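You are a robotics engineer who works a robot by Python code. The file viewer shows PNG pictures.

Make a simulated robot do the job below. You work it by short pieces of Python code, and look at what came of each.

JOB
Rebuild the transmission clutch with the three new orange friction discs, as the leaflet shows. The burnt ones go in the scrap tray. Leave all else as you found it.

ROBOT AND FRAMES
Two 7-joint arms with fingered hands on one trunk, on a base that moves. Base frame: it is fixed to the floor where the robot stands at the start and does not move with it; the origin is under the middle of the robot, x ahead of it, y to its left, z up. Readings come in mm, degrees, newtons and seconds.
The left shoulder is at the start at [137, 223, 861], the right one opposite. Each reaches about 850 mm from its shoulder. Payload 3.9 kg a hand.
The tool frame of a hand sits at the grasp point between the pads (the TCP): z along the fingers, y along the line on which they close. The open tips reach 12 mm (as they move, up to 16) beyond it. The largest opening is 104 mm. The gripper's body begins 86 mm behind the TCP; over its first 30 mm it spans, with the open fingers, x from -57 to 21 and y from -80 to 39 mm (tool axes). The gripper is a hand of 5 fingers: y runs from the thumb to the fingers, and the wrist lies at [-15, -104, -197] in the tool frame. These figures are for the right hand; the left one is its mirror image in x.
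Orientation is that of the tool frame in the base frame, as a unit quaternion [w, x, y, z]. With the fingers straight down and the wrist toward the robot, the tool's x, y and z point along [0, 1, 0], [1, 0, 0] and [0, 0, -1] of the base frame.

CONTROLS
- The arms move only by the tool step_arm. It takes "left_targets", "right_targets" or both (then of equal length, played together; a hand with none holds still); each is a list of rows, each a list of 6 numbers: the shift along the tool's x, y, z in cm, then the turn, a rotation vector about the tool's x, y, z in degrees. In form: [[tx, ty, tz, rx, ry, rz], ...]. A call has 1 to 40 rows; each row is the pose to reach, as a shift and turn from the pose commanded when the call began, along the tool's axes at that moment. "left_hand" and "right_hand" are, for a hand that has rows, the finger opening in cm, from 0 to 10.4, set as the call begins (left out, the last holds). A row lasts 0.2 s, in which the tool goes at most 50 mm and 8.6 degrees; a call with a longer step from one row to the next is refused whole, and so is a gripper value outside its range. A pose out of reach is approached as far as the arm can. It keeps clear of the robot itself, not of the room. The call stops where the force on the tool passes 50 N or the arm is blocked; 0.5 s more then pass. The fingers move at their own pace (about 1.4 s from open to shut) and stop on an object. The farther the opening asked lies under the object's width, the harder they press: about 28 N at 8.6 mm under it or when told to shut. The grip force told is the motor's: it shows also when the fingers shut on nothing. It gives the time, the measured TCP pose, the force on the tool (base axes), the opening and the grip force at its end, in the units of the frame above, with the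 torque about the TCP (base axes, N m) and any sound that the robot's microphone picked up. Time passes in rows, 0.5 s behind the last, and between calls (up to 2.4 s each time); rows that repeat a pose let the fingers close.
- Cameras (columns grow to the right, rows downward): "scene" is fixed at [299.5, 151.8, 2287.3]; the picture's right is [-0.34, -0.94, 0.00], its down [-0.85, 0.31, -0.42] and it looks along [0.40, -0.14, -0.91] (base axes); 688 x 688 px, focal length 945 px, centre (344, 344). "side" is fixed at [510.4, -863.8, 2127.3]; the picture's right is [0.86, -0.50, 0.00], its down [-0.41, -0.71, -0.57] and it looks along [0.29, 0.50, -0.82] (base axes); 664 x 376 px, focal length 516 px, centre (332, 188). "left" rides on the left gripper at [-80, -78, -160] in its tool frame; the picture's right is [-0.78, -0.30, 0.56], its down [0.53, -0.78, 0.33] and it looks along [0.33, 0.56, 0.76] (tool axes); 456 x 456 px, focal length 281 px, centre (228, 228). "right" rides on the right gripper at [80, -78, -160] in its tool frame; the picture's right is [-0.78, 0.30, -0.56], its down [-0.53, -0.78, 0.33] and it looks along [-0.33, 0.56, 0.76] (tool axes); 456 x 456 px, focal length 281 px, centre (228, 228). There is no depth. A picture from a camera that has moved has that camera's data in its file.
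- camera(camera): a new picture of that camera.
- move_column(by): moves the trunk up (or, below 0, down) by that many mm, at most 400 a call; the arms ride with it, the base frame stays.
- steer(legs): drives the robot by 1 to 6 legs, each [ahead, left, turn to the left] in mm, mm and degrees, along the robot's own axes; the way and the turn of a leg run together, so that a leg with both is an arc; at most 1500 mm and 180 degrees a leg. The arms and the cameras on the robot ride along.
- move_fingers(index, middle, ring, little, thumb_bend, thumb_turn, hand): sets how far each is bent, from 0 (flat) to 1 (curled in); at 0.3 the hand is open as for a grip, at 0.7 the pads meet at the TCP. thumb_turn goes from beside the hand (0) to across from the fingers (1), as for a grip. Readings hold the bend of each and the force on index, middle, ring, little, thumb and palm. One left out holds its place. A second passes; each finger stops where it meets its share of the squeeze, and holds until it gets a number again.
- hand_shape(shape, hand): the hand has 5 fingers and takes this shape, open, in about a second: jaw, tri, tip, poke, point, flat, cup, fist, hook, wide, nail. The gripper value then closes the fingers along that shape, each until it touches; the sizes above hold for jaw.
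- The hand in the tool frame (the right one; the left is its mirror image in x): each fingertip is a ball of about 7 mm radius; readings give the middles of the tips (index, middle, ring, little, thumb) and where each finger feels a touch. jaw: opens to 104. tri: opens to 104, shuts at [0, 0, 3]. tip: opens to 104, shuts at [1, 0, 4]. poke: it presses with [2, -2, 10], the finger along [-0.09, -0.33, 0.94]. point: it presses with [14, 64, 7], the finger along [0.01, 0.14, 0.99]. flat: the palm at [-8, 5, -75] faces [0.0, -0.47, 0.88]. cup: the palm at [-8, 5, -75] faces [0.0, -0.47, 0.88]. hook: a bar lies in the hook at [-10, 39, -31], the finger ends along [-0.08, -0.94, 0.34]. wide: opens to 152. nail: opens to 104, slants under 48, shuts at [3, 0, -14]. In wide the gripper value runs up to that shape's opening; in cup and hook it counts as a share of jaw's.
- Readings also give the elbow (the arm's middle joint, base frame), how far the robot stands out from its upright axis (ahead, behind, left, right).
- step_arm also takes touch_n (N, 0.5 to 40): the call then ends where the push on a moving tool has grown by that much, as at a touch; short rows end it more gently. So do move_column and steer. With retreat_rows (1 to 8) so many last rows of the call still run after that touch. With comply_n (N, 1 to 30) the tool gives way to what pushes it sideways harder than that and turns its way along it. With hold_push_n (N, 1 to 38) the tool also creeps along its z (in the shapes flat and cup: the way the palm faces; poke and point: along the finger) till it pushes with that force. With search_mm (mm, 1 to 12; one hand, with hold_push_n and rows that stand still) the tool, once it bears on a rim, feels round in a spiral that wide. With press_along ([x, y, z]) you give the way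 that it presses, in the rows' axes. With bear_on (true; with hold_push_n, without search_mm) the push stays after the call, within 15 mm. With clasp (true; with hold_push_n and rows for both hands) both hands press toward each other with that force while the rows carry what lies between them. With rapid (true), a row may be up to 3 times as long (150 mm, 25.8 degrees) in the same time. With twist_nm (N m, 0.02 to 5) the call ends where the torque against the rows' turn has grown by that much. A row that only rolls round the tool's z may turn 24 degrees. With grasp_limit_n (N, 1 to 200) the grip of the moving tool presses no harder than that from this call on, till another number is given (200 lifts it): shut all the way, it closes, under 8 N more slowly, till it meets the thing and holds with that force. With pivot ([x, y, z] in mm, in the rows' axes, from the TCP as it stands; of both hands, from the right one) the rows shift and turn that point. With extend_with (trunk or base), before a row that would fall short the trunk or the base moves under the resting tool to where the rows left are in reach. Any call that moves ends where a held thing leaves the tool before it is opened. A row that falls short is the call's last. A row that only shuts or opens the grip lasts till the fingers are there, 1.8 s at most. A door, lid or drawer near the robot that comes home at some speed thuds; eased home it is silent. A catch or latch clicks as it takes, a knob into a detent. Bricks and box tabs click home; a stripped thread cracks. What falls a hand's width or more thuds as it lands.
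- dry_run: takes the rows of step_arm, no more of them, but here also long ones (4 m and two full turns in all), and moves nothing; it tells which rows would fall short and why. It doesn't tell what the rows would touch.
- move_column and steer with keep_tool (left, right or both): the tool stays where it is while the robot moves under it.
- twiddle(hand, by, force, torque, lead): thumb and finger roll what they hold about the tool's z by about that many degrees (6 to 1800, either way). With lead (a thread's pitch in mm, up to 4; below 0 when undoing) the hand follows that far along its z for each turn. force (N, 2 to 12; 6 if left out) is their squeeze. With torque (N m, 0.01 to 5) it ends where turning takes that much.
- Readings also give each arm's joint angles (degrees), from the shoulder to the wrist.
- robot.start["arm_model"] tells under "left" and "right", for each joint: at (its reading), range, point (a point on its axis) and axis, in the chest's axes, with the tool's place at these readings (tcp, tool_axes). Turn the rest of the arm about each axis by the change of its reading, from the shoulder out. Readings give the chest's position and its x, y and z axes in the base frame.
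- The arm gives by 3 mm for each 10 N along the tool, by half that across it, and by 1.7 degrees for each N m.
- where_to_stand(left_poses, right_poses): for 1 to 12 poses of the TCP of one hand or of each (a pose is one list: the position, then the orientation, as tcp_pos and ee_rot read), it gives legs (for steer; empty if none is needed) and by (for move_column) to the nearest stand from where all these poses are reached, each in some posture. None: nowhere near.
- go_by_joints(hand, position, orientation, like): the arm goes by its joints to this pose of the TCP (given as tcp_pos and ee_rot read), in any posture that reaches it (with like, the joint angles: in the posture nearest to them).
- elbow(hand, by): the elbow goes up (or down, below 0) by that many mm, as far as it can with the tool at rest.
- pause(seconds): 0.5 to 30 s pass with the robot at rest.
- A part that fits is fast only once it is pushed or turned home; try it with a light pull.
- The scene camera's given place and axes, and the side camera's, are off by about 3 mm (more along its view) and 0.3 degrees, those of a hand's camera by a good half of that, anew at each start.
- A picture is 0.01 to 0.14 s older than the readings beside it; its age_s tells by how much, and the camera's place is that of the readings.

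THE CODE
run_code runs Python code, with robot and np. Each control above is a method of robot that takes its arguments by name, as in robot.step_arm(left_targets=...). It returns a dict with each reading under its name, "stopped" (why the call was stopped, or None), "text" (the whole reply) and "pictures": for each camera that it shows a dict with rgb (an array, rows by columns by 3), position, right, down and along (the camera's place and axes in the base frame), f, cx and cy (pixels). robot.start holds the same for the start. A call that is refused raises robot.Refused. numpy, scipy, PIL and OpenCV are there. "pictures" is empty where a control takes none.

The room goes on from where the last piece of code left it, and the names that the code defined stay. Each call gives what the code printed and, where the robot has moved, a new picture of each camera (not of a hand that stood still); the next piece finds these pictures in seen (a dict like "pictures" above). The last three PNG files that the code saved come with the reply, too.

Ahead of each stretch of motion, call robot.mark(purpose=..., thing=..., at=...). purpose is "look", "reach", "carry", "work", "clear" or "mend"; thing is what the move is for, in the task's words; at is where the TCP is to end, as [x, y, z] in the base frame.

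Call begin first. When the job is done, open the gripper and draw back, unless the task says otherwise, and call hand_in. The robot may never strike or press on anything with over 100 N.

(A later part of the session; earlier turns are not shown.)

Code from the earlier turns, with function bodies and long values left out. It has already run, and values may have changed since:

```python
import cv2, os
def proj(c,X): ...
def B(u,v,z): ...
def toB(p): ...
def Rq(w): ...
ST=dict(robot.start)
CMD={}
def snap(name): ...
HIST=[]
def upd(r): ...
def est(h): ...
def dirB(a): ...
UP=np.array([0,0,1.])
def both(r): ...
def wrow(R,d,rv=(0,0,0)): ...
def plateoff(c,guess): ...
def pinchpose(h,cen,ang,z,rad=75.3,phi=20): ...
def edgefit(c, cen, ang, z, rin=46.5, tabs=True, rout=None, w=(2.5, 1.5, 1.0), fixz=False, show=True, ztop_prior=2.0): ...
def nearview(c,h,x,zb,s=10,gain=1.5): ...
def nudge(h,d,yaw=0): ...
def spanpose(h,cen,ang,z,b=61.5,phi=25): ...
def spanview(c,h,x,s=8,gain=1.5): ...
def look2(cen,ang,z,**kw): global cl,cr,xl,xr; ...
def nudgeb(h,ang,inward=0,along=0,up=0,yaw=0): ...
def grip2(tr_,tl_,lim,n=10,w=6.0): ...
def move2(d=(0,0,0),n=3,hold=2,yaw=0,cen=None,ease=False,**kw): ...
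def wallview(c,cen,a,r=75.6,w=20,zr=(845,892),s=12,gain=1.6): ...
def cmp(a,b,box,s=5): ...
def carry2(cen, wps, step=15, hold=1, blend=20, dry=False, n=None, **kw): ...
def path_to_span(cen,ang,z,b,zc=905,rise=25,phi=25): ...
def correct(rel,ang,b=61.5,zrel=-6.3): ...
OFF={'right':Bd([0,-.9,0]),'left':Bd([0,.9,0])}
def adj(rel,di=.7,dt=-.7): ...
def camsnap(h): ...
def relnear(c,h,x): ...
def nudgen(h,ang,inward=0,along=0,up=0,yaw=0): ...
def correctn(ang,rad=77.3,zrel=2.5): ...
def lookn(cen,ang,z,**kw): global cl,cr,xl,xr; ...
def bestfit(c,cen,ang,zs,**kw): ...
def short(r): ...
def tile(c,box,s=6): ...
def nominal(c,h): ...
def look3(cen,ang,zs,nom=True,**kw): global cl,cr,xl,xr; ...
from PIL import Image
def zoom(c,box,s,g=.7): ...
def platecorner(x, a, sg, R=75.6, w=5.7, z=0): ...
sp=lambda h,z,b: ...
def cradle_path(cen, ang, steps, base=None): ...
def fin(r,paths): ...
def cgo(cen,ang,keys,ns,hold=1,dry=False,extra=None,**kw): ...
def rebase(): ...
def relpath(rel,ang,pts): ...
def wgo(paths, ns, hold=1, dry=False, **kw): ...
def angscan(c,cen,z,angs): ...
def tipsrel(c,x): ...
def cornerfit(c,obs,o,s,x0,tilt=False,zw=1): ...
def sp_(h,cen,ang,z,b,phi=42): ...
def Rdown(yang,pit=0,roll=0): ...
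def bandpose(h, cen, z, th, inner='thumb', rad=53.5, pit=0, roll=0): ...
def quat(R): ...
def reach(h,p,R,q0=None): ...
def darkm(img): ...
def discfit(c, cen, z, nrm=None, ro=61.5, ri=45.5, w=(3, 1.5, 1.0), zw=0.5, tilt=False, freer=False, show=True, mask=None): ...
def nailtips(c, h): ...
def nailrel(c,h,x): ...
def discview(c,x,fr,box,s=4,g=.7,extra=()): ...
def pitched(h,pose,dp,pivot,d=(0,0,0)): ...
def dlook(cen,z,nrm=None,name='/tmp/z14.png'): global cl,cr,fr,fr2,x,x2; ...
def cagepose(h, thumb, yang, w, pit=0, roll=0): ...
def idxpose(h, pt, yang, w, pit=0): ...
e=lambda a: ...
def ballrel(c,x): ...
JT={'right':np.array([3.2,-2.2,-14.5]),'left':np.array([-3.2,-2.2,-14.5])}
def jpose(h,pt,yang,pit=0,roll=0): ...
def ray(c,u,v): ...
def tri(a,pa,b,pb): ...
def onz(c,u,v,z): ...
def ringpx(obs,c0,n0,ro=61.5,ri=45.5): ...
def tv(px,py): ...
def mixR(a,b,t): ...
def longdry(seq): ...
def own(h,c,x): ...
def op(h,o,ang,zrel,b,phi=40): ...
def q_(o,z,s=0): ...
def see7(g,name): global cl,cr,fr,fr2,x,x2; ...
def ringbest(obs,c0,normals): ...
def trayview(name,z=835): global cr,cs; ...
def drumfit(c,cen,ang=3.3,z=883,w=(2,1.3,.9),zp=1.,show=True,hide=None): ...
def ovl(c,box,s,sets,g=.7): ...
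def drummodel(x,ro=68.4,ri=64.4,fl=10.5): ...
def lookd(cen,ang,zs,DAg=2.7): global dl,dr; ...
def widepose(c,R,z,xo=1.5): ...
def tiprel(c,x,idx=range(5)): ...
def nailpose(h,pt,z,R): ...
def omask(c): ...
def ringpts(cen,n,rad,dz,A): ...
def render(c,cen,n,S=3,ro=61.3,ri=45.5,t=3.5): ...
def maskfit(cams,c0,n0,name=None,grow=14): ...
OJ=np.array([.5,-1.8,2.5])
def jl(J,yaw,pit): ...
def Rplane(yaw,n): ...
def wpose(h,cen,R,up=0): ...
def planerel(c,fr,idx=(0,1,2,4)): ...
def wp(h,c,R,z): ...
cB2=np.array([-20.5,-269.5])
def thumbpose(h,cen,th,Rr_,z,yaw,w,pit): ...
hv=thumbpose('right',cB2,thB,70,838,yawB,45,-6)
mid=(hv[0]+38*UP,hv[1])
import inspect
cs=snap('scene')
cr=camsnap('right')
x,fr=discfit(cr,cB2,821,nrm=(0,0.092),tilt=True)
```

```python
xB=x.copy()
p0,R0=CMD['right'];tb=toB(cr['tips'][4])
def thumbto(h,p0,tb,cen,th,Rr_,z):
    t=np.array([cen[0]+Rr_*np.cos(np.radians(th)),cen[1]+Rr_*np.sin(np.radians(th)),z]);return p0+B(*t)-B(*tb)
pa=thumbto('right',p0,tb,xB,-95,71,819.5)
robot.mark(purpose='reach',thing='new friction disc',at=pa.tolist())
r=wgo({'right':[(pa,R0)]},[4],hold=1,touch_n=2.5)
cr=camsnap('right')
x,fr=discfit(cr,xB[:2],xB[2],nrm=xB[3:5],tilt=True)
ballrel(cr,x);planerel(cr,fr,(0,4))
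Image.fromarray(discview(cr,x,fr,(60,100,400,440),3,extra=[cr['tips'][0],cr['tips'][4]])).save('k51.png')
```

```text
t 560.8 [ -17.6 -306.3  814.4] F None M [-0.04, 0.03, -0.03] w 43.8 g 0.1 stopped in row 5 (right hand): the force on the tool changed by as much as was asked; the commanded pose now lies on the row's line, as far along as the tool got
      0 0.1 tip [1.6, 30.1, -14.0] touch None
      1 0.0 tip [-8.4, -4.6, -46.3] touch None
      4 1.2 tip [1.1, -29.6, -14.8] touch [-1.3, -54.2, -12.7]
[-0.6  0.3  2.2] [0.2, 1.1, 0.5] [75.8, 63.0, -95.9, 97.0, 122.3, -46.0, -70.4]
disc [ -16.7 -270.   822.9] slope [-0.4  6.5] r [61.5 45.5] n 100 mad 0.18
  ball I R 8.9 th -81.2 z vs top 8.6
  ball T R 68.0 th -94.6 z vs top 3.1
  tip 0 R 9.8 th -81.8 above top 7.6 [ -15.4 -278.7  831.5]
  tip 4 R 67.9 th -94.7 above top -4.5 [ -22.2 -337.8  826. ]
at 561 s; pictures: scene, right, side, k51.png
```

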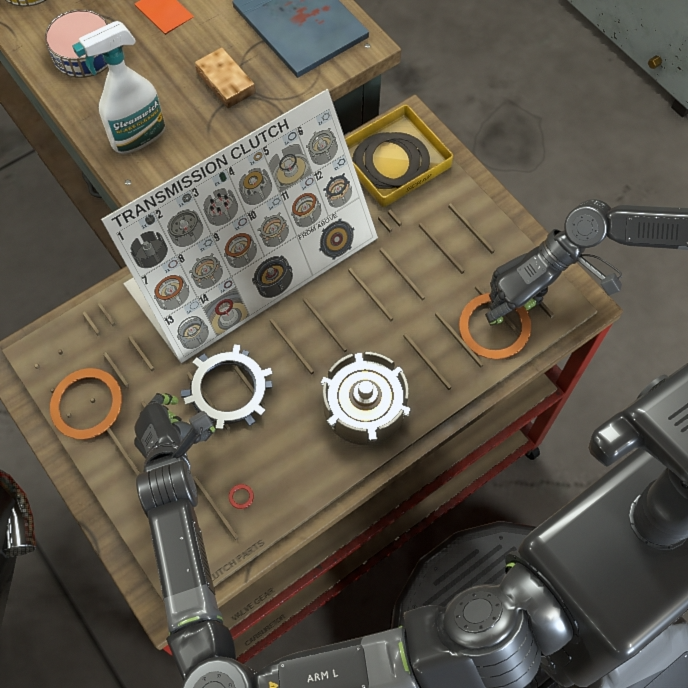

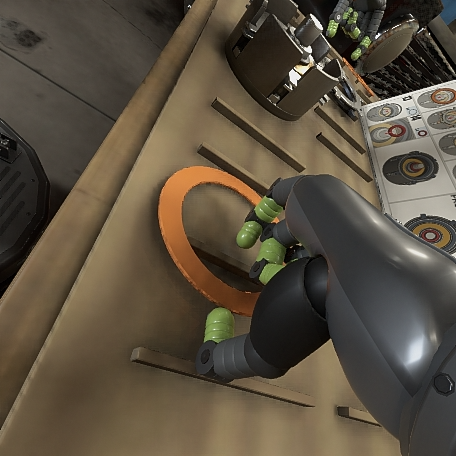

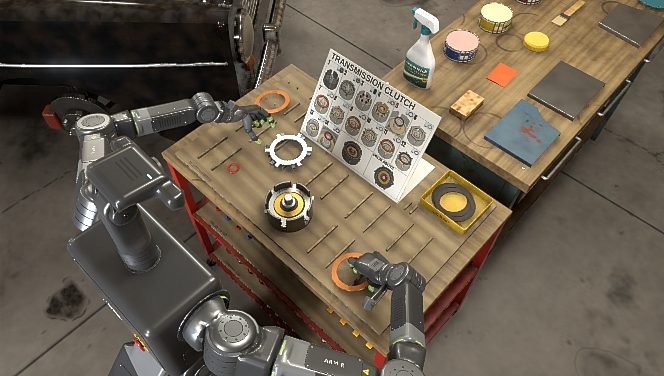

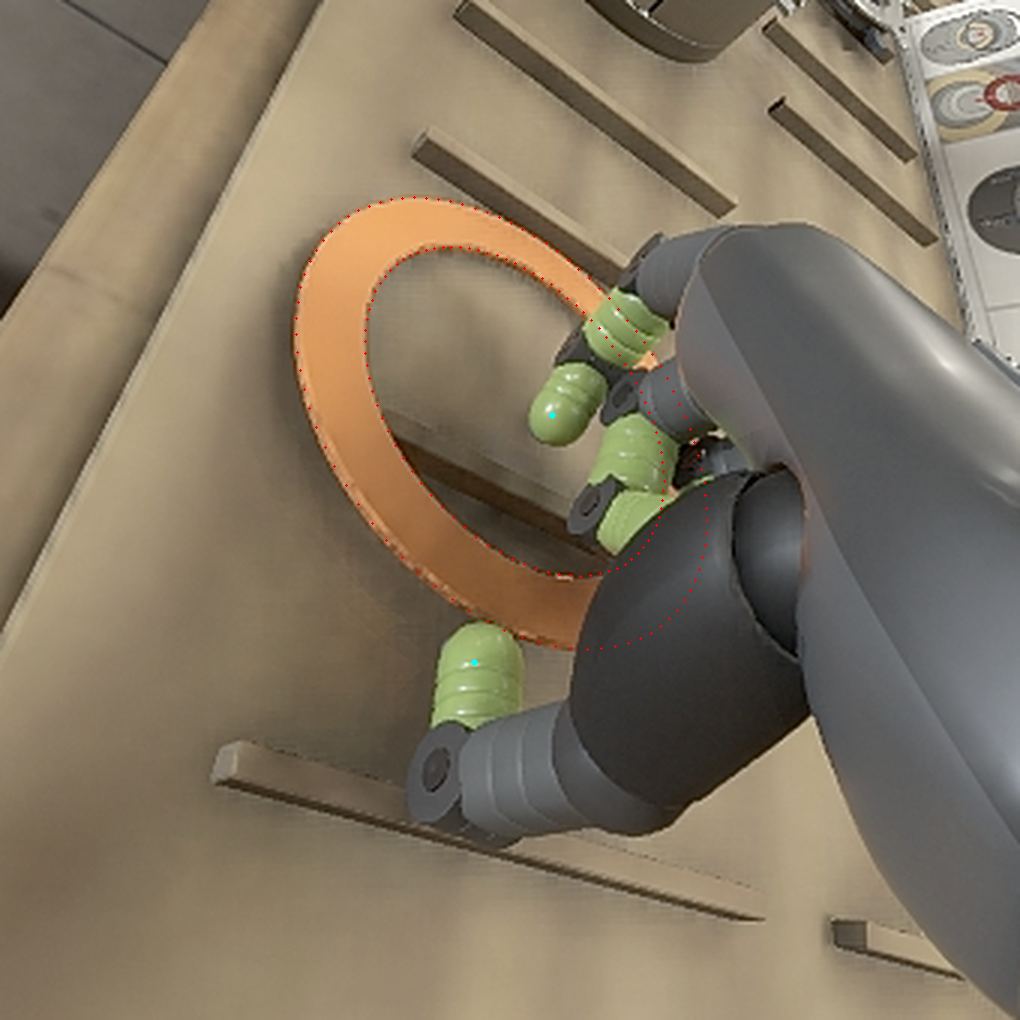

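```python
def tpose(h,tb_tool,cen,th,Rr_,z,yaw,pit,off):
    R=Rdown(yaw,pit);t=B(cen[0]+Rr_*np.cos(np.radians(th)),cen[1]+Rr_*np.sin(np.radians(th)),z)
    return t-R.apply(tb_tool)+off,R
tbt=np.array(ST['right_fingertips'][4]);pe,Re=est('right')
offR=pe+Re.apply(tbt)-cr['tips'][4];print(offR.round(1))
cB=np.array([-16.6,-269.6])
w1=tpose('right',tbt,cB,-104,70,827,72,-5,offR);w2=tpose('right',tbt,cB,-113,69.5,824.5,63,-4,offR);w3=tpose('right',tbt,cB,-113,68.5,820.3,63,-4,offR)
robot.mark(purpose='reach',thing='new friction disc',at=w3[0].tolist())
r=wgo({'right':[w1,w2,w3]},[2,2,3],hold=1,touch_n=2.5)
cr=camsnap('right')
x,fr=discfit(cr,x[:2],822,nrm=(0,.1),tilt=True)
ballrel(cr,x);planerel(cr,fr,(0,4))
Image.fromarray(discview(cr,x,fr,(60,100,400,440),3,extra=[cr['tips'][0],cr['tips'][4]])).save('k52.png')
```

```text
[-0.6  0.7 -0. ]
t 562.5 [ -26.7 -305.   807.7] F None M [-0.04, -0.01, 0.01] w 43.8 g 0.1 
      0 0.0 tip [1.6, 30.1, -14.0] touch None
      1 0.0 tip [-8.4, -4.6, -46.3] touch None
      4 1.6 tip [1.1, -29.6, -14.8] touch [-5.8, -58.6, -18.6]
[2.1 0.1 0.1] [-1.1, 0.8, 1.7] [78.7, 67.7, -102.9, 108.5, 100.6, -29.9, -36.0]
disc [ -16.9 -269.6  822.7] slope [-0.4  6.6] r [61.5 45.5] n 98 mad 0.16
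  ball I R 9.5 th -84.5 z vs top 1.0
  ball T R 67.8 th -112.1 z vs top -2.7
  tip 0 R 9.5 th -84.5 above top -0.1 [ -16.  -279.   823.6]
  tip 4 R 67.2 th -112.4 above top -9.7 [ -42.5 -332.4  820. ]
at 563 s; pictures: scene, right, side, k52.png
```

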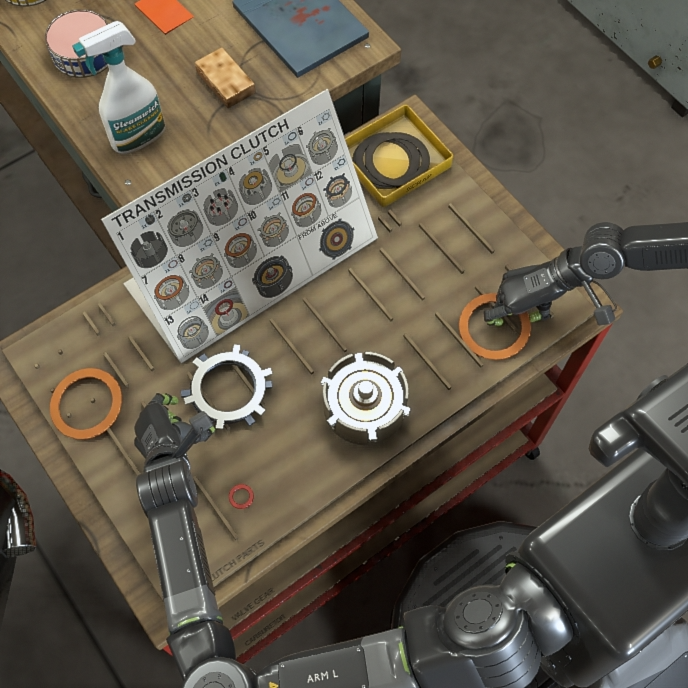

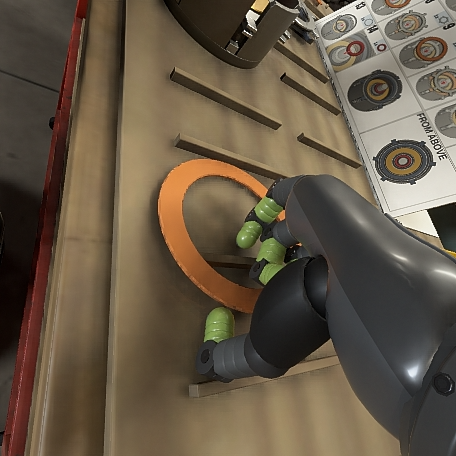

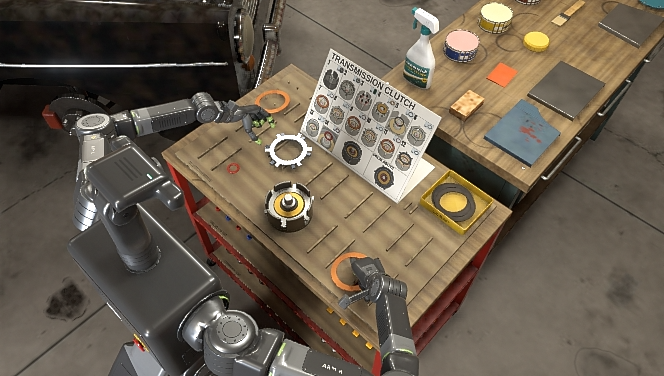

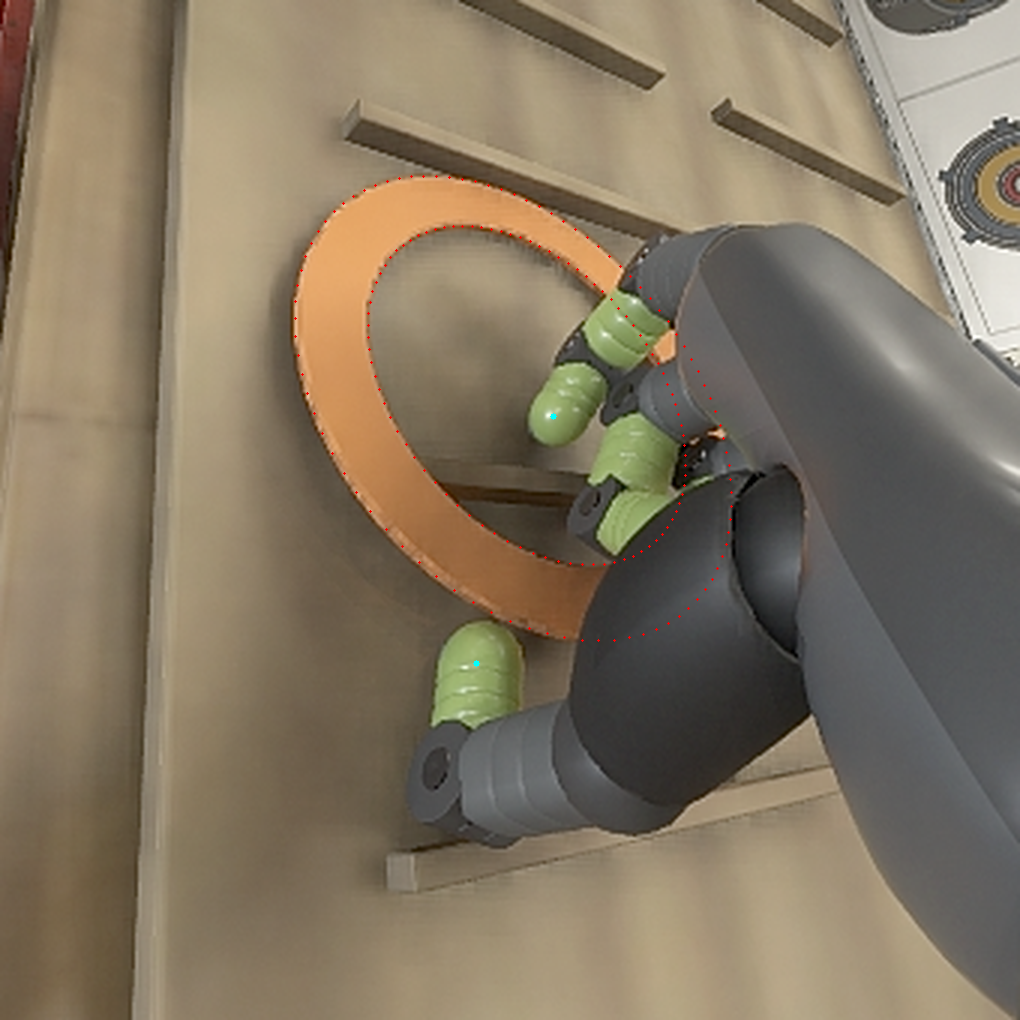

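```python
K=[tpose('right',tbt,cB,-112,R_,z_,63,p_,offR) for R_,z_,p_ in((57,820.6,-4),(52,826,-3),(47,838,-2),(44,850,0))]
robot.mark(purpose='reach',thing='new friction disc',at=K[-1][0].tolist())
r=wgo({'right':K},[4,2,2,2],hold=0)
cr=camsnap('right')
cen,n=maskfit([cr],B(-16.5,-265,838),UP+.35*dirB(70),'k53.png')
for i in(0,4):
    d=cr['tips'][i]-cen;print(i,'R',np.linalg.norm(d-n*(d@n)).round(1),'h',(d@n).round(1))
```

```text
t 565.0 [ -16.8 -284.6  834. ] F None M [0.0, 0.0, -0.01] w 44.3 g 0.0 
      0 0.0 tip [1.6, 30.1, -14.0] touch None
      1 0.1 tip [-8.4, -4.6, -46.3] touch None
      4 0.3 tip [1.9, -29.9, -15.1] touch [1.9, -26.8, -21.6]
[ 2.2 -0.9 -1.2] [-0.6, 1.0, 0.2] [85.5, 63.5, -104.6, 109.8, 94.1, -35.7, -23.6]
centre [ -12.1 -260.6  829.3] tilt 20.7 dir 68.3 low [   9.1 -207.4  807.6] high [ -33.3 -313.9  851. ] score 5074
0 R 4.8 h 19.7
4 R 58.3 h -0.7
at 565 s; pictures: scene, right, side, k53.png
```

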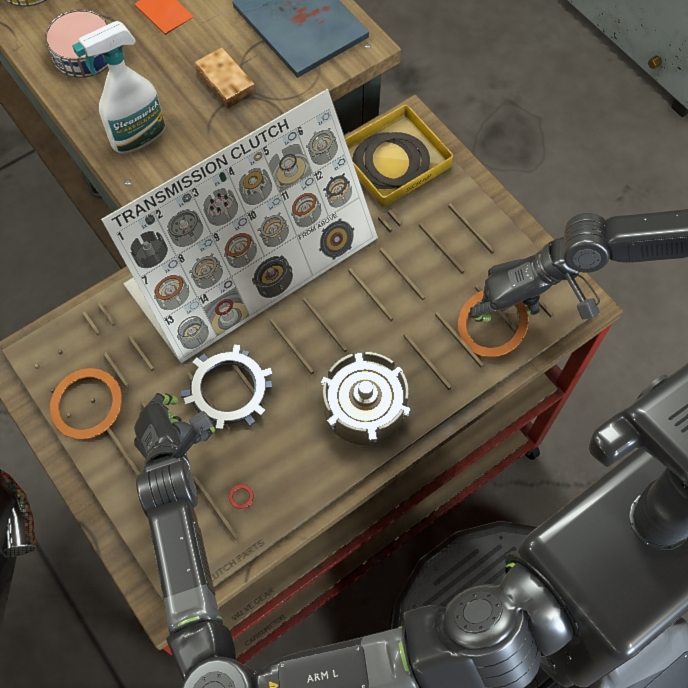

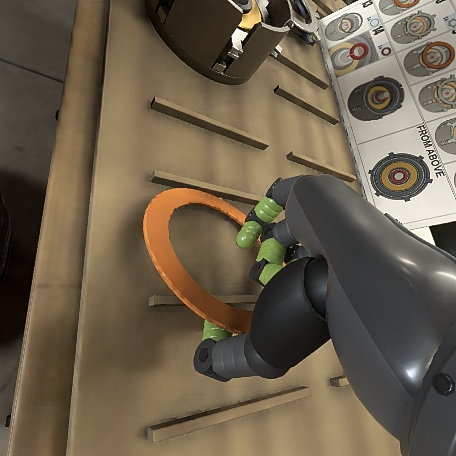

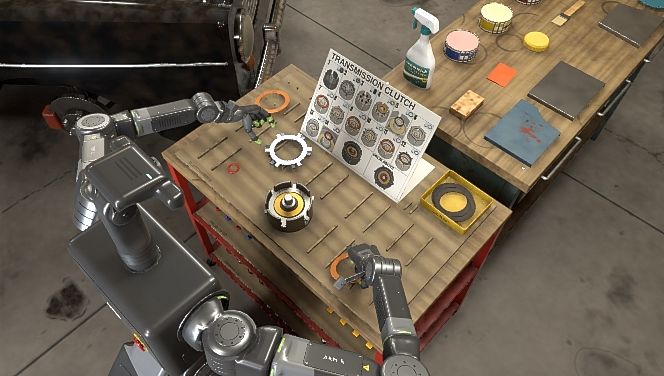

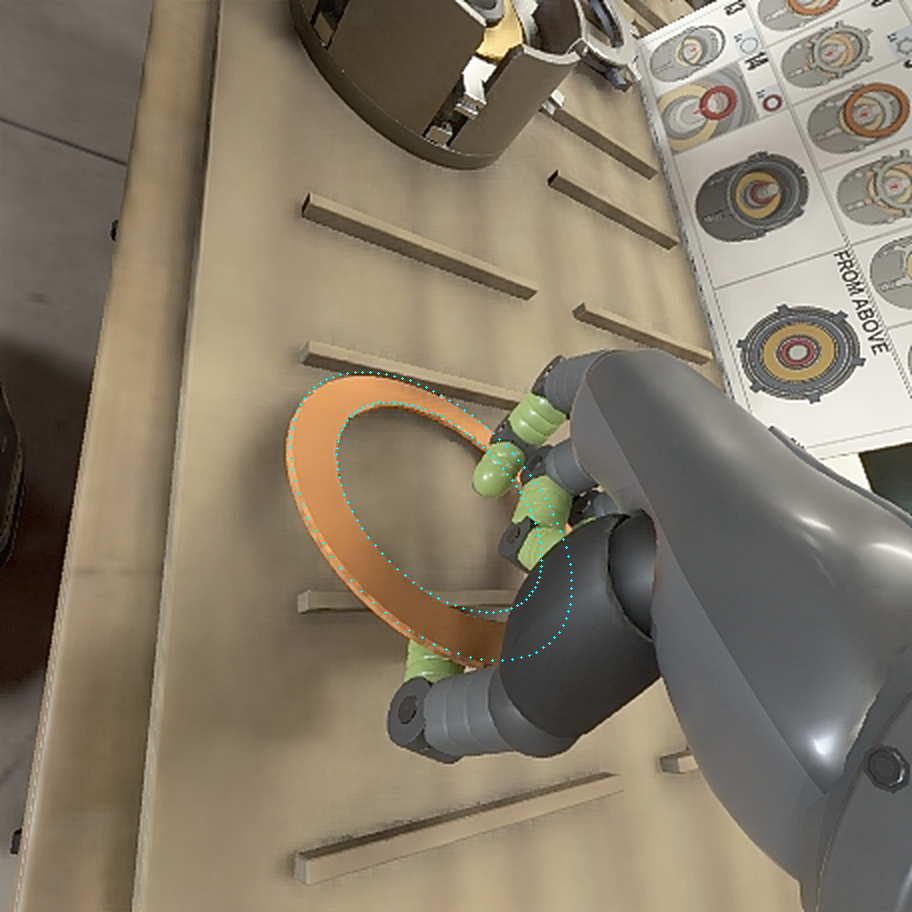

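```python
p0,R0=CMD['right']
r=wgo({'right':[(p0+2*UP+2*dirB(63),R0)]},[2],hold=3,right_hand=0,grasp_limit_n=8)
cr=camsnap('right')
Image.fromarray(zoom(cr,(100,130,340,400),4)).save('k54.png')
```

```text
t 566.6 [ -16.2 -281.3  836.1] F [0.27, -0.4, -0.12] M [-0.01, -0.03, 0.01] w 17.7 g 0.1 
      0 0.0 tip [3.1, 9.5, -12.5] touch None
      1 0.0 tip [-8.4, -4.6, -46.3] touch None
      4 0.2 tip [2.2, -25.7, -14.9] touch None
[ 1.9  0.6 -1. ] [0.6, -0.7, -0.9] [85.7, 63.2, -104.5, 109.9, 93.9, -35.9, -22.9]
at 567 s; pictures: scene, right, side, k54.png
```

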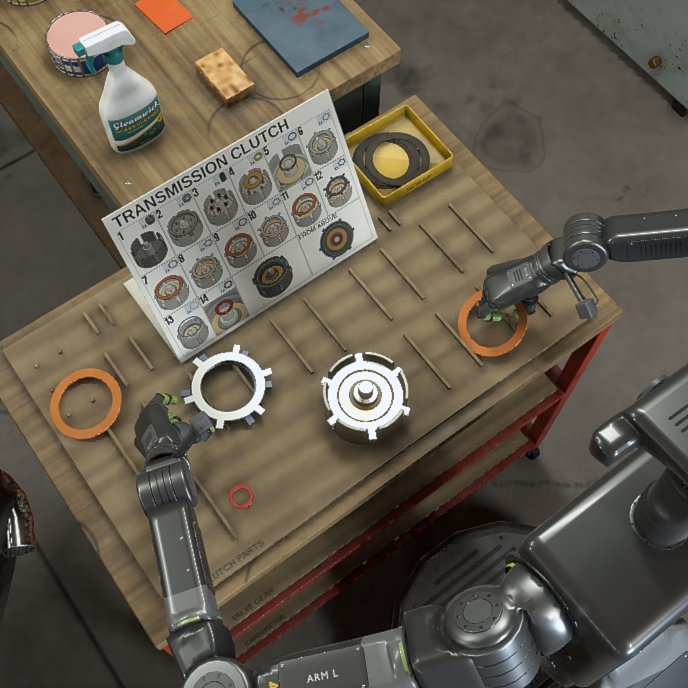

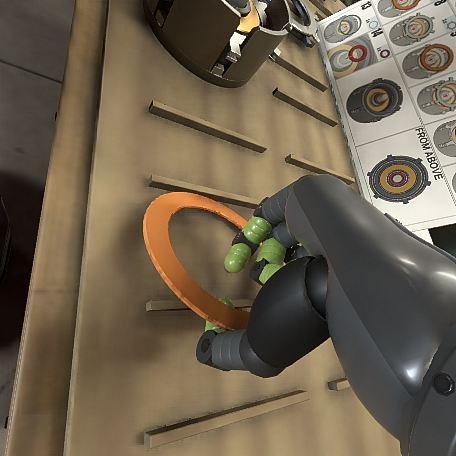

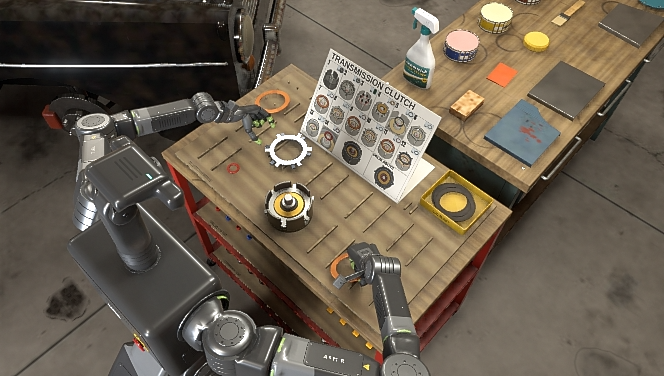

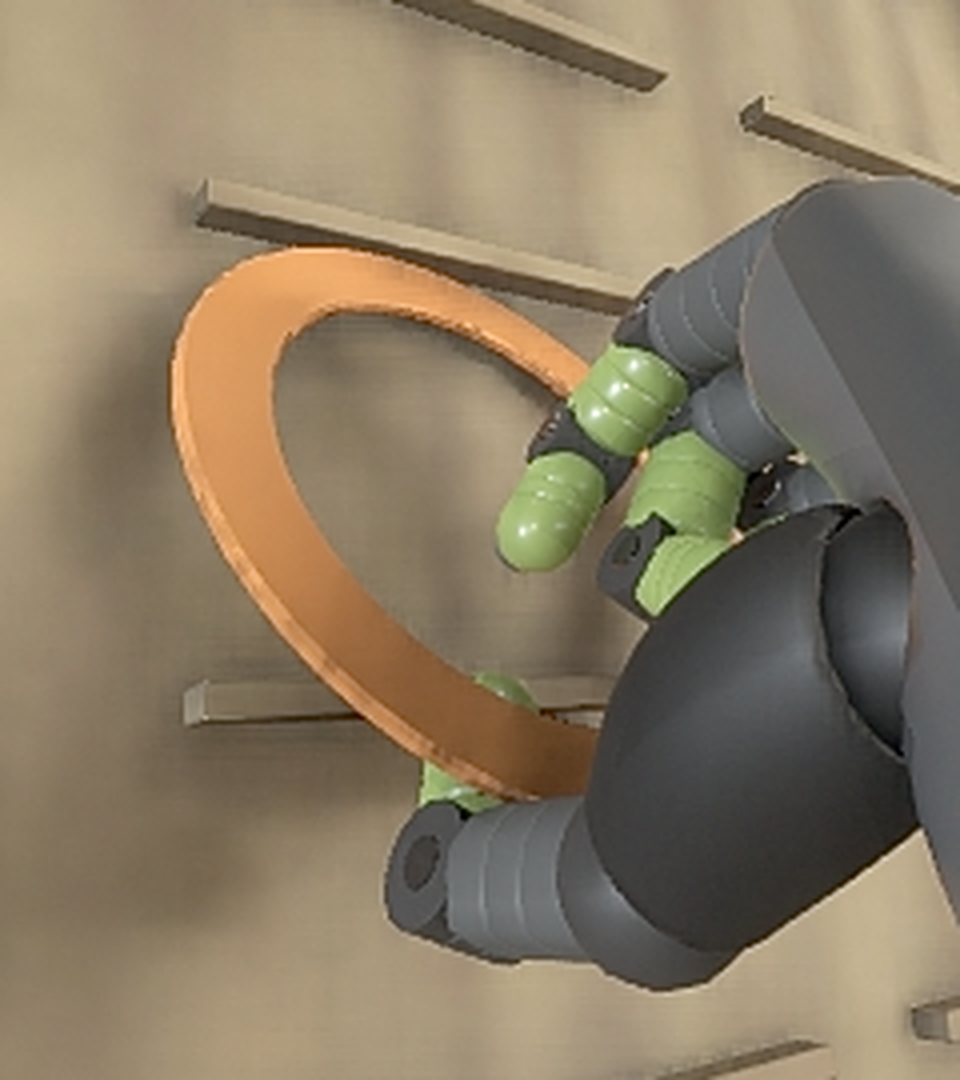

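```python
p0,R0=CMD['right']
r=wgo({'right':[(p0+5*UP+3*dirB(63),R0)]},[4],hold=2)
cr=camsnap('right')
Image.fromarray(zoom(cr,(100,130,340,400),4)).save('k55.png')
```

```text
t 569.2 [ -15.4 -278.9  842. ] F [0.18, -0.46, -0.16] M [0.06, 0.05, -0.01] w 0.1 g 8.0 
      0 0.0 tip [4.3, -0.3, -15.1] touch None
      1 0.0 tip [-8.6, -1.6, -59.8] touch None
      4 0.3 tip [1.9, -11.8, -16.1] touch None
[ 1.3  0.4 -0.2] [0.4, -0.6, 0.1] [86.3, 63.1, -104.1, 110.2, 93.9, -36.6, -22.3]
at 569 s; pictures: scene, right, side, k55.png
```

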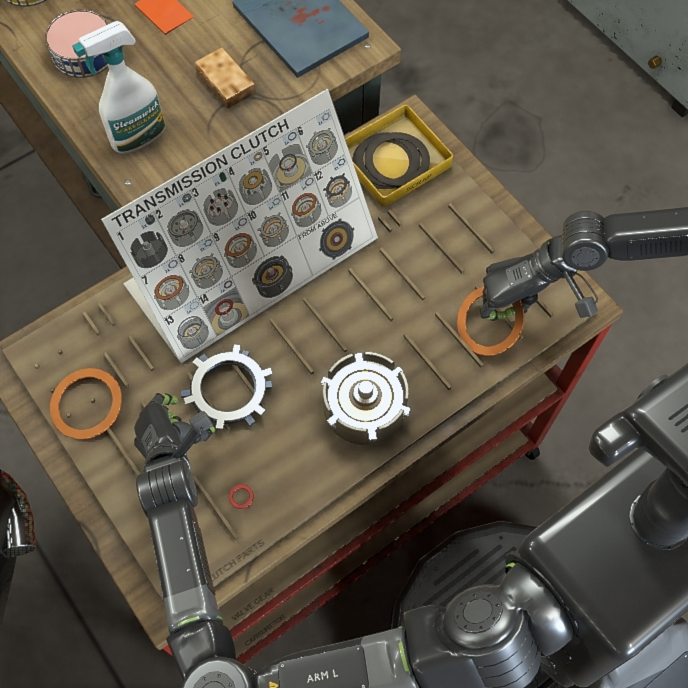

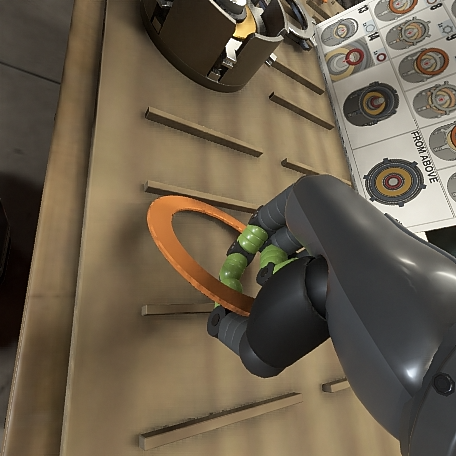

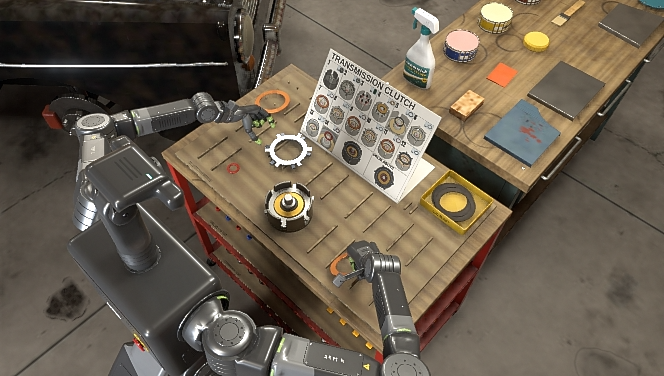

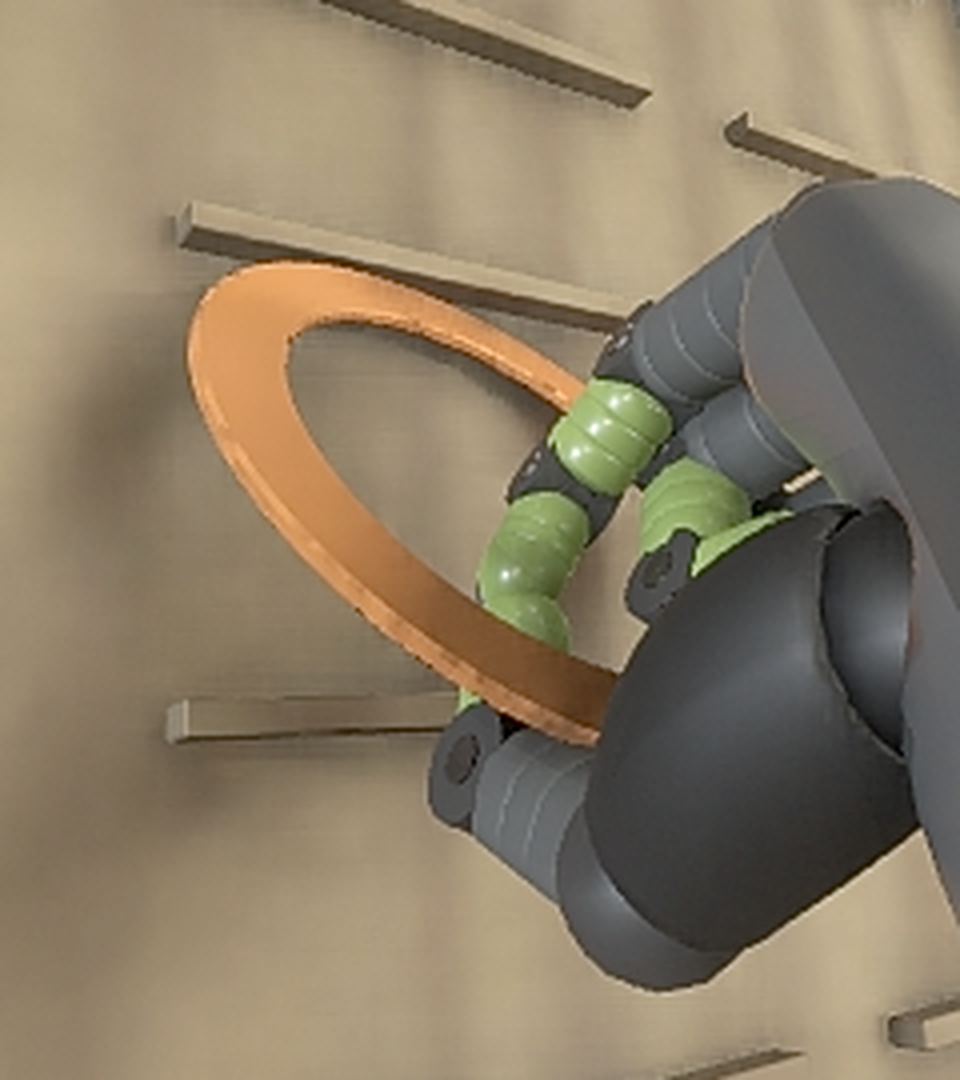

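```python
W=[jpose('right',(-11,-260,893),62,0),jpose('right',(-3,-228,922),60,-1),jpose('right',(2,-190,975),55,-3),jpose('right',(10,-110,1012),48,-6),jpose('right',(27,15,1014),42,-8)]
robot.mark(purpose='carry',thing='new friction disc',at=W[-1][0].tolist())
r=wgo({'right':W},[3,3,4,4,6],hold=2)
cr=camsnap('right');cl=camsnap('left');cs=snap('scene');cd=snap('side')
Image.fromarray(np.hstack([zoom(cl,(0,0,456,456),2),zoom(cr,(0,0,456,456),2)])).save('k56.png')
```

```text
t 573.9 [  32.7   13.  1000.6] F [-0.5, -0.04, -0.59] M [0.03, -0.02, 0.0] w 0.1 g 8.3 
      0 0.1 tip [5.8, 0.2, -14.5] touch None
      1 0.2 tip [-8.6, -1.6, -59.8] touch None
      4 0.1 tip [3.9, -9.5, -16.4] touch None
[ 0.5 -1.5  0.6] [0.6, -0.1, -1.5] [101.0, 18.3, -95.2, 103.0, 61.3, -55.0, 55.6]
at 574 s; pictures: scene, right, side, k56.png
```

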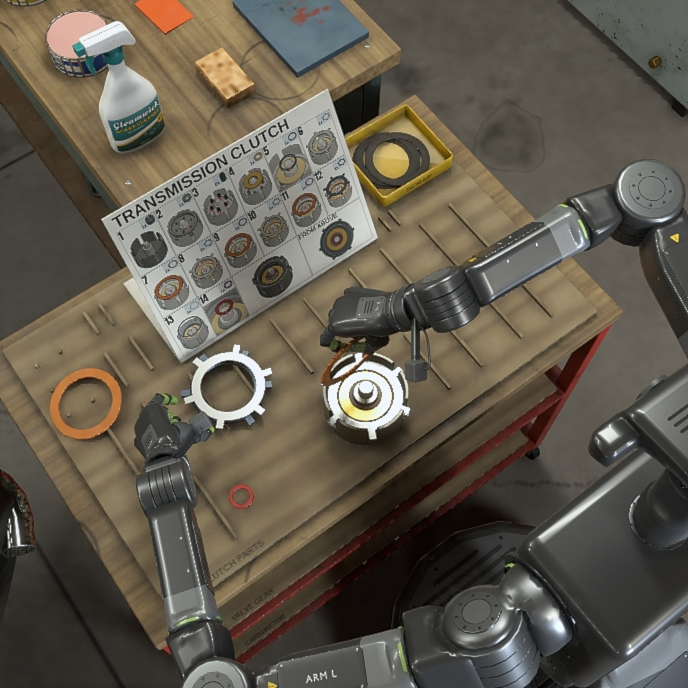

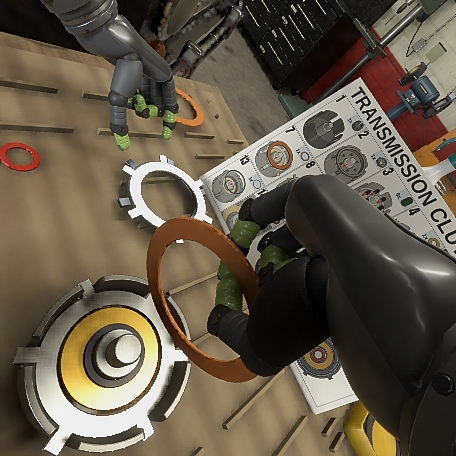

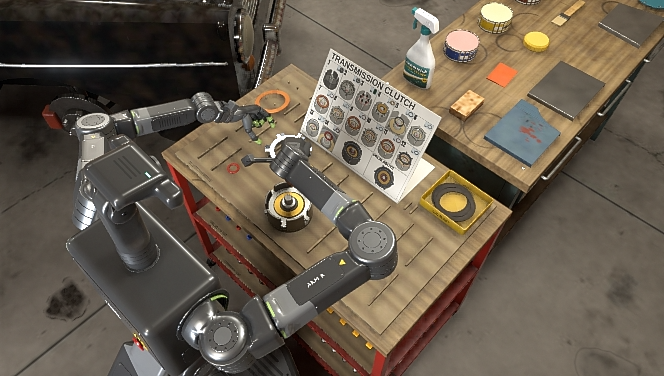

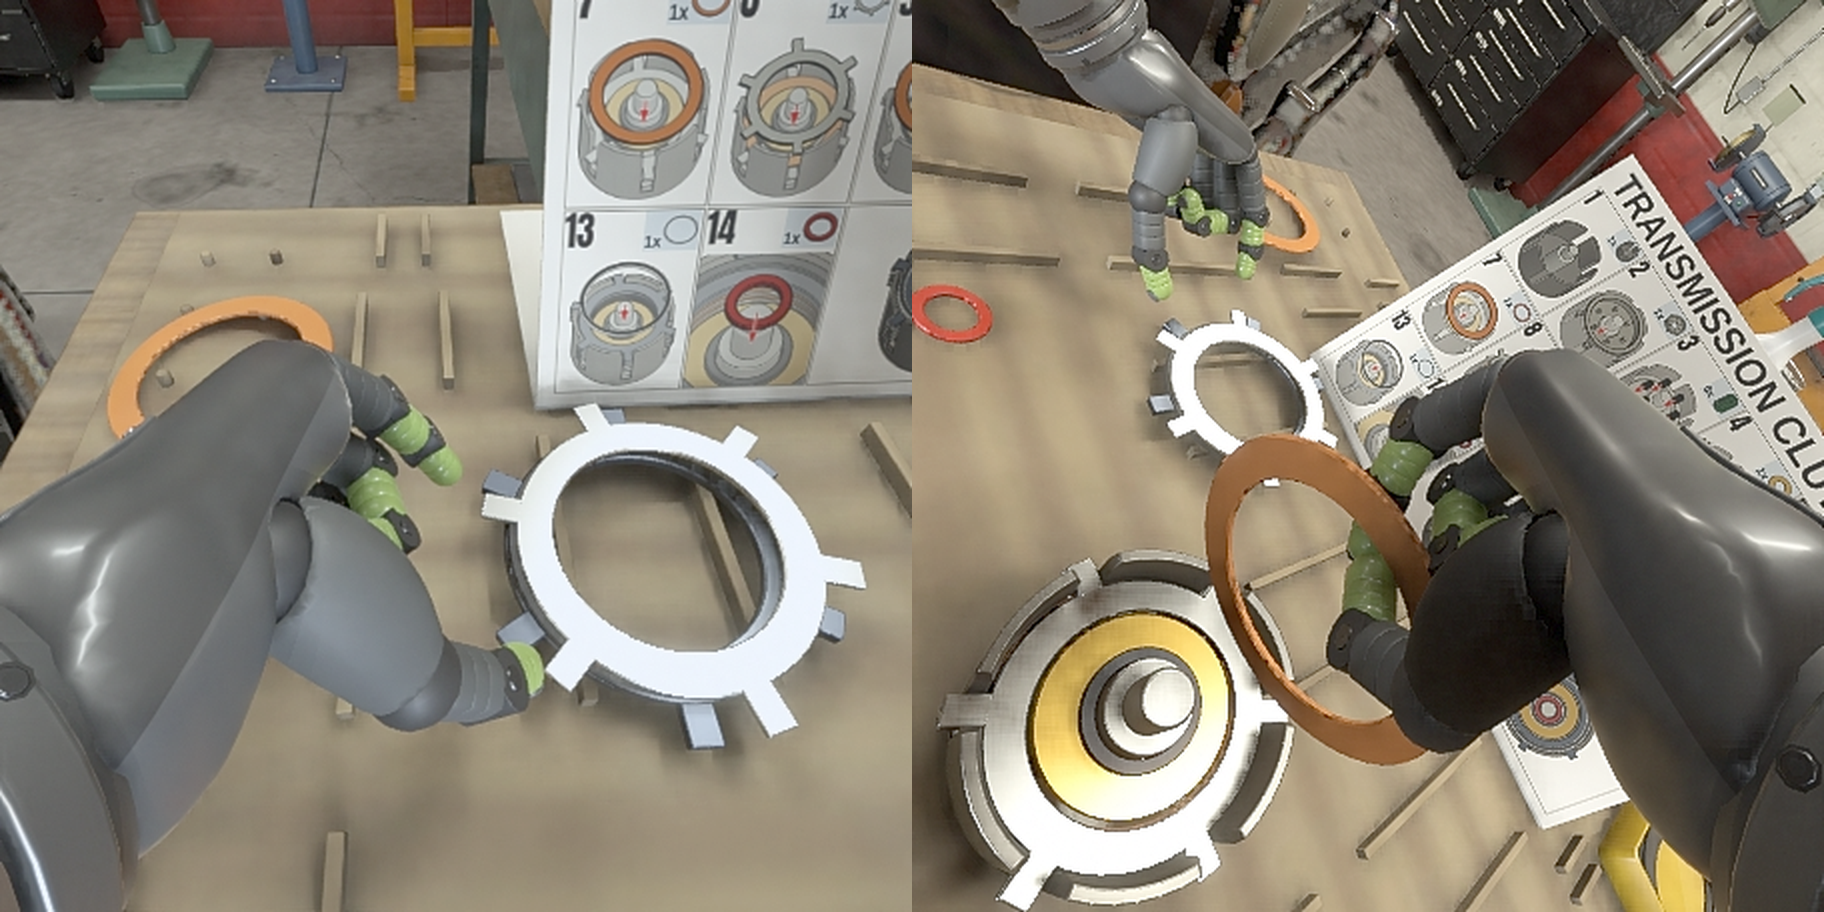

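```python
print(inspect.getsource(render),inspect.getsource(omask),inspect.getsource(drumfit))
def maskfit2(cams,c0,n0,name=None,boxes=None):
    cen,n=maskfit(cams,c0,n0)
    if name:
        A=np.radians(np.arange(0,360,4.));ims=[]
        P=np.vstack([ringpts(cen,n,r_,0,A) for r_ in(61.3,45.5)])
        for c in cams:
            q=proj(c,P);m=(q.max(0)+q.min(0))/2;hw=int(max(np.ptp(q,axis=0))/2*1.5);s=max(1,int(round(400/hw)));hw=400//s
            bx=(int(m[0]-hw),int(m[1]-hw),int(m[0]+hw),int(m[1]+hw));im=zoom(c,bx,s).copy()
            for u,v in q: cv2.circle(im,(int((u-bx[0])*s),int((v-bx[1])*s)),1,(0,255,255),-1)
            ims.append(cv2.resize(im,(700,700)))
        Image.fromarray(np.hstack(ims)).save(name)
    return cen,n
cen,n=maskfit2([cr,cs],B(33,14,975),dirB(15)+.02*UP,'k57.png')
```

```text
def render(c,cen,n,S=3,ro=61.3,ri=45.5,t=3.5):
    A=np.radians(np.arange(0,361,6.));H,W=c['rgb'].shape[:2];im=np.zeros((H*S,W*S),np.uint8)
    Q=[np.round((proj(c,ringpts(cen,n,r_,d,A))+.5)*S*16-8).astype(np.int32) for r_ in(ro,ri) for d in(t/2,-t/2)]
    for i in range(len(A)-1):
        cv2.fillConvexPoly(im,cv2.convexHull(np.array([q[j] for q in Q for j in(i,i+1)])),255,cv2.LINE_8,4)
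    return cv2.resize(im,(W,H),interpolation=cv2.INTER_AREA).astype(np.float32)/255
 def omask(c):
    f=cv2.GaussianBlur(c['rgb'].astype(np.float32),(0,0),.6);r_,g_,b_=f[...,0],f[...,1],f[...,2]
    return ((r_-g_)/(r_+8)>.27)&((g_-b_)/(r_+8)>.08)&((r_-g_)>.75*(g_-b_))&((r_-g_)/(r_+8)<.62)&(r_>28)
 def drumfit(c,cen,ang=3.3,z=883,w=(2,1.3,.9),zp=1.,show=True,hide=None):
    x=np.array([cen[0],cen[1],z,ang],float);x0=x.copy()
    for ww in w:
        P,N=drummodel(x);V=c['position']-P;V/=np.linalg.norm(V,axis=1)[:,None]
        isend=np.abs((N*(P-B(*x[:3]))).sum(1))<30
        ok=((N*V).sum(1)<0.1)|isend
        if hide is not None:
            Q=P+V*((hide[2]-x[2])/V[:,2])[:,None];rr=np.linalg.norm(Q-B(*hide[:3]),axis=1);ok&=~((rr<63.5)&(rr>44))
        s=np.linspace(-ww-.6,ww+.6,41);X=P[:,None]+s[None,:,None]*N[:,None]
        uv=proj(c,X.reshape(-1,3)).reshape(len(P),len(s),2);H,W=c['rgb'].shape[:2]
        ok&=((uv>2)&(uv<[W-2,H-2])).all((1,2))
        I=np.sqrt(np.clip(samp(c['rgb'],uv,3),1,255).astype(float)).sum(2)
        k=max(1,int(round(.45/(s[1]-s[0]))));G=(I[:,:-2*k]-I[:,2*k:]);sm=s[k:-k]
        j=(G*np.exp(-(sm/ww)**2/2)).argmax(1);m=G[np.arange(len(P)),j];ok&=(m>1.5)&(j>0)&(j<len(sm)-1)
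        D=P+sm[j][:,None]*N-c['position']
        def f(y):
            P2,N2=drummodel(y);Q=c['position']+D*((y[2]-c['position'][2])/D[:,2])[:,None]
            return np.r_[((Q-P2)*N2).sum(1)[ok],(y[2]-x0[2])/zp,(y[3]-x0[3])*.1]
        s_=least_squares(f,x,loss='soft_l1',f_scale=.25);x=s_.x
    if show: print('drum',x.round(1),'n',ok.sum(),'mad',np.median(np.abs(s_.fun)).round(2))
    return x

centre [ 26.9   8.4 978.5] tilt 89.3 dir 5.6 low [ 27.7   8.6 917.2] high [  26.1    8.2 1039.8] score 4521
at 574 s; pictures: k57.png
```

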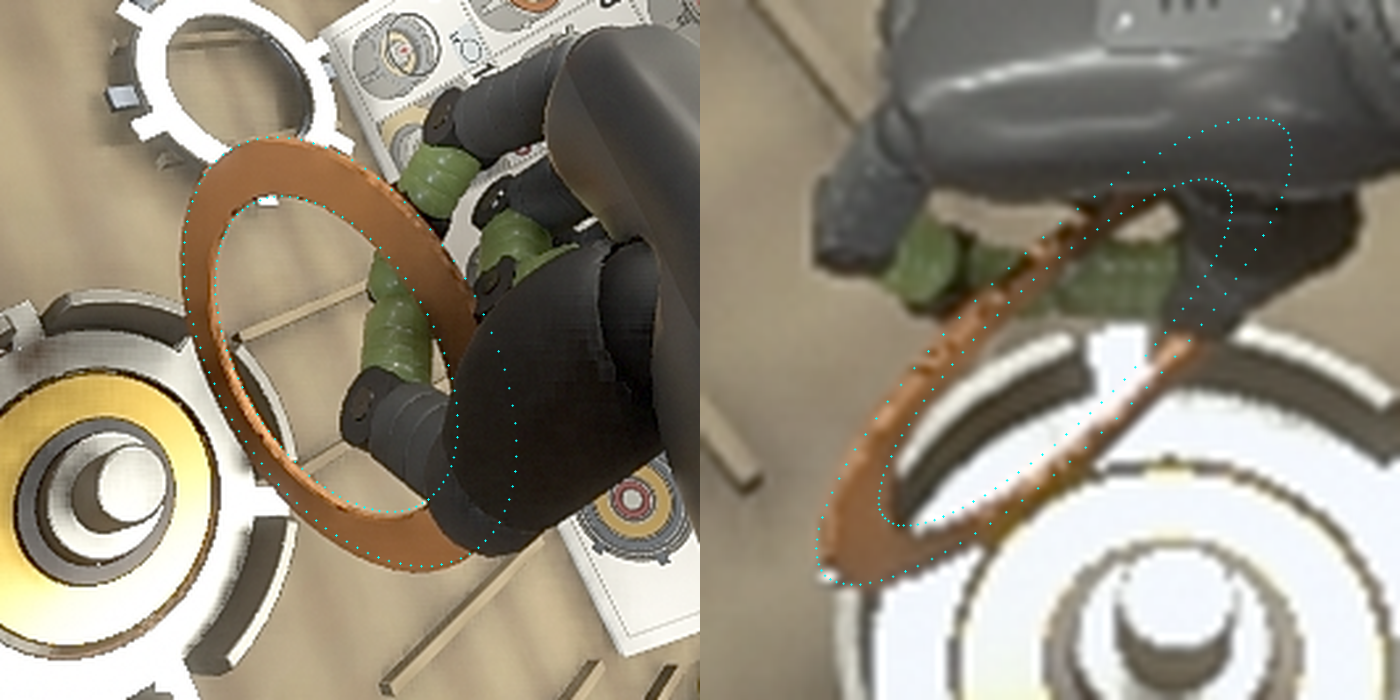

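```python
last=None
for rec in HIST:
    for h in('left','right'):
        if h+'_tcp_pos' in rec and rec.get(h+'_shape','')=='nail':
            p=np.array(rec[h+'_tcp_pos']);b=toB(p)
            if np.hypot(*b[:2])<60 and rec['clock']>380:
                R=Rq(rec[h+'_ee_rot']);y=R.apply([0,1,0]);J=toB(p+R.apply(JT[h]))
                s=(h,tuple(J.round(0)))
                if s!=last: print(round(rec['clock'],1),h,J.round(1),'yaw %.1f pit %.1f'%(np.degrees(np.arctan2(y@dirB(90),y@dirB(0))),-np.degrees(np.arcsin(y[2]))),'w',rec[h+'_grip_width'],rec[h+'_finger forces'],rec.get(h+'_touch'))
                last=s
print(OJ,OFF)
xd=drumfit(cr,(-1,-1),2.7)
```

```text
410.7 right [-57.7 -37.6 895.9] yaw 33.3 pit -28.9 w 30.2 [0.0, 0.1, 0.1, 0.0, 0.0, 0.0] None
421.8 right [  21.4    3.2 1020.6] yaw 29.8 pit -8.2 w 0.0 [0.1, 0.4, 0.0, 0.0, 0.0, 0.0] [None, [-5.8, -0.6, -31.9], None, None, None]
507.8 left [  27.7  -14.2 1013.8] yaw -39.2 pit -7.9 w 0.0 [0.0, 0.6, 0.0, 0.0, 0.1, 0.0] [None, [6.9, -2.9, -32.3], None, None, None]
510.6 left [  8.8   4.2 941.3] yaw -37.0 pit -8.7 w 0.0 [0.0, 0.0, 0.1, 0.1, 0.0, 0.0] None
512.5 left [-28.9  12.4 903.5] yaw -28.2 pit -11.9 w 0.0 [0.0, 0.1, 0.0, 0.0, 0.0, 0.0] None
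514.0 left [-29.2  14.7 897.6] yaw -27.8 pit -14.8 w 0.0 [1.6, 0.1, 0.0, 0.0, 0.0, 0.1] [[-1.6, 20.2, -14.0], None, None, None, None]
515.2 left [-45.1  22.1 901.8] yaw -27.8 pit -15.2 w 42.5 [0.0, 0.0, 0.1, 0.1, 0.0, 0.0] None
573.9 right [  27.    12.6 1014.3] yaw 41.8 pit -8.1 w 0.1 [0.1, 0.2, 0.1, 0.1, 0.1, 0.1] None
[ 0.5 -1.8  2.5] {'right': array([ 0.25410731, -0.86338258,  0.        ]), 'left': array([-0.25410731,  0.86338258,  0.        ])}
drum [-1.000e+00 -8.000e-01  8.835e+02  2.900e+00] n 104 mad 0.16
at 574 s; pictures: none, as the robot has not moved
```

```python
OJR=np.array([0,1.5,-.3])
jr=lambda J,yaw,pit: jpose('right',np.array(J)+OJR,yaw,pit)
W=[jr((29,6,985),47,-8),jr((29,5,962),47,-8),jr((9,-3,941),43,-9)]
robot.mark(purpose='carry',thing='new friction disc',at=jr((-28,-17,904),33,-12)[0].tolist())
r=wgo({'right':W},[4,3,4],hold=0)
cr=camsnap('right');cs=snap('scene')
cen,n=maskfit2([cr,cs],B(22,2,915),dirB(12)+.45*UP,'k58.png')
```

```text
t 577.2 [ 14.1  -1.2 928.3] F None M [0.04, -0.01, 0.0] w 0.1 g 8.2 
      0 0.0 tip [5.8, 0.2, -14.5] touch None
      1 0.1 tip [-8.6, -1.6, -59.8] touch None
      4 0.0 tip [3.9, -9.5, -16.4] touch None
[-0.3  0.5  1.6] [-0.2, -0.7, -1.6] [92.7, 21.3, -99.4, 108.6, 46.8, -52.3, 62.0]
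centre [ 19.  -32.5 981.2] tilt 36.1 dir 8.3 low [ 68.  -25.5 945.1] high [ -30.   -39.6 1017.4] score -743
at 577 s; pictures: scene, right, side, k58.png
```

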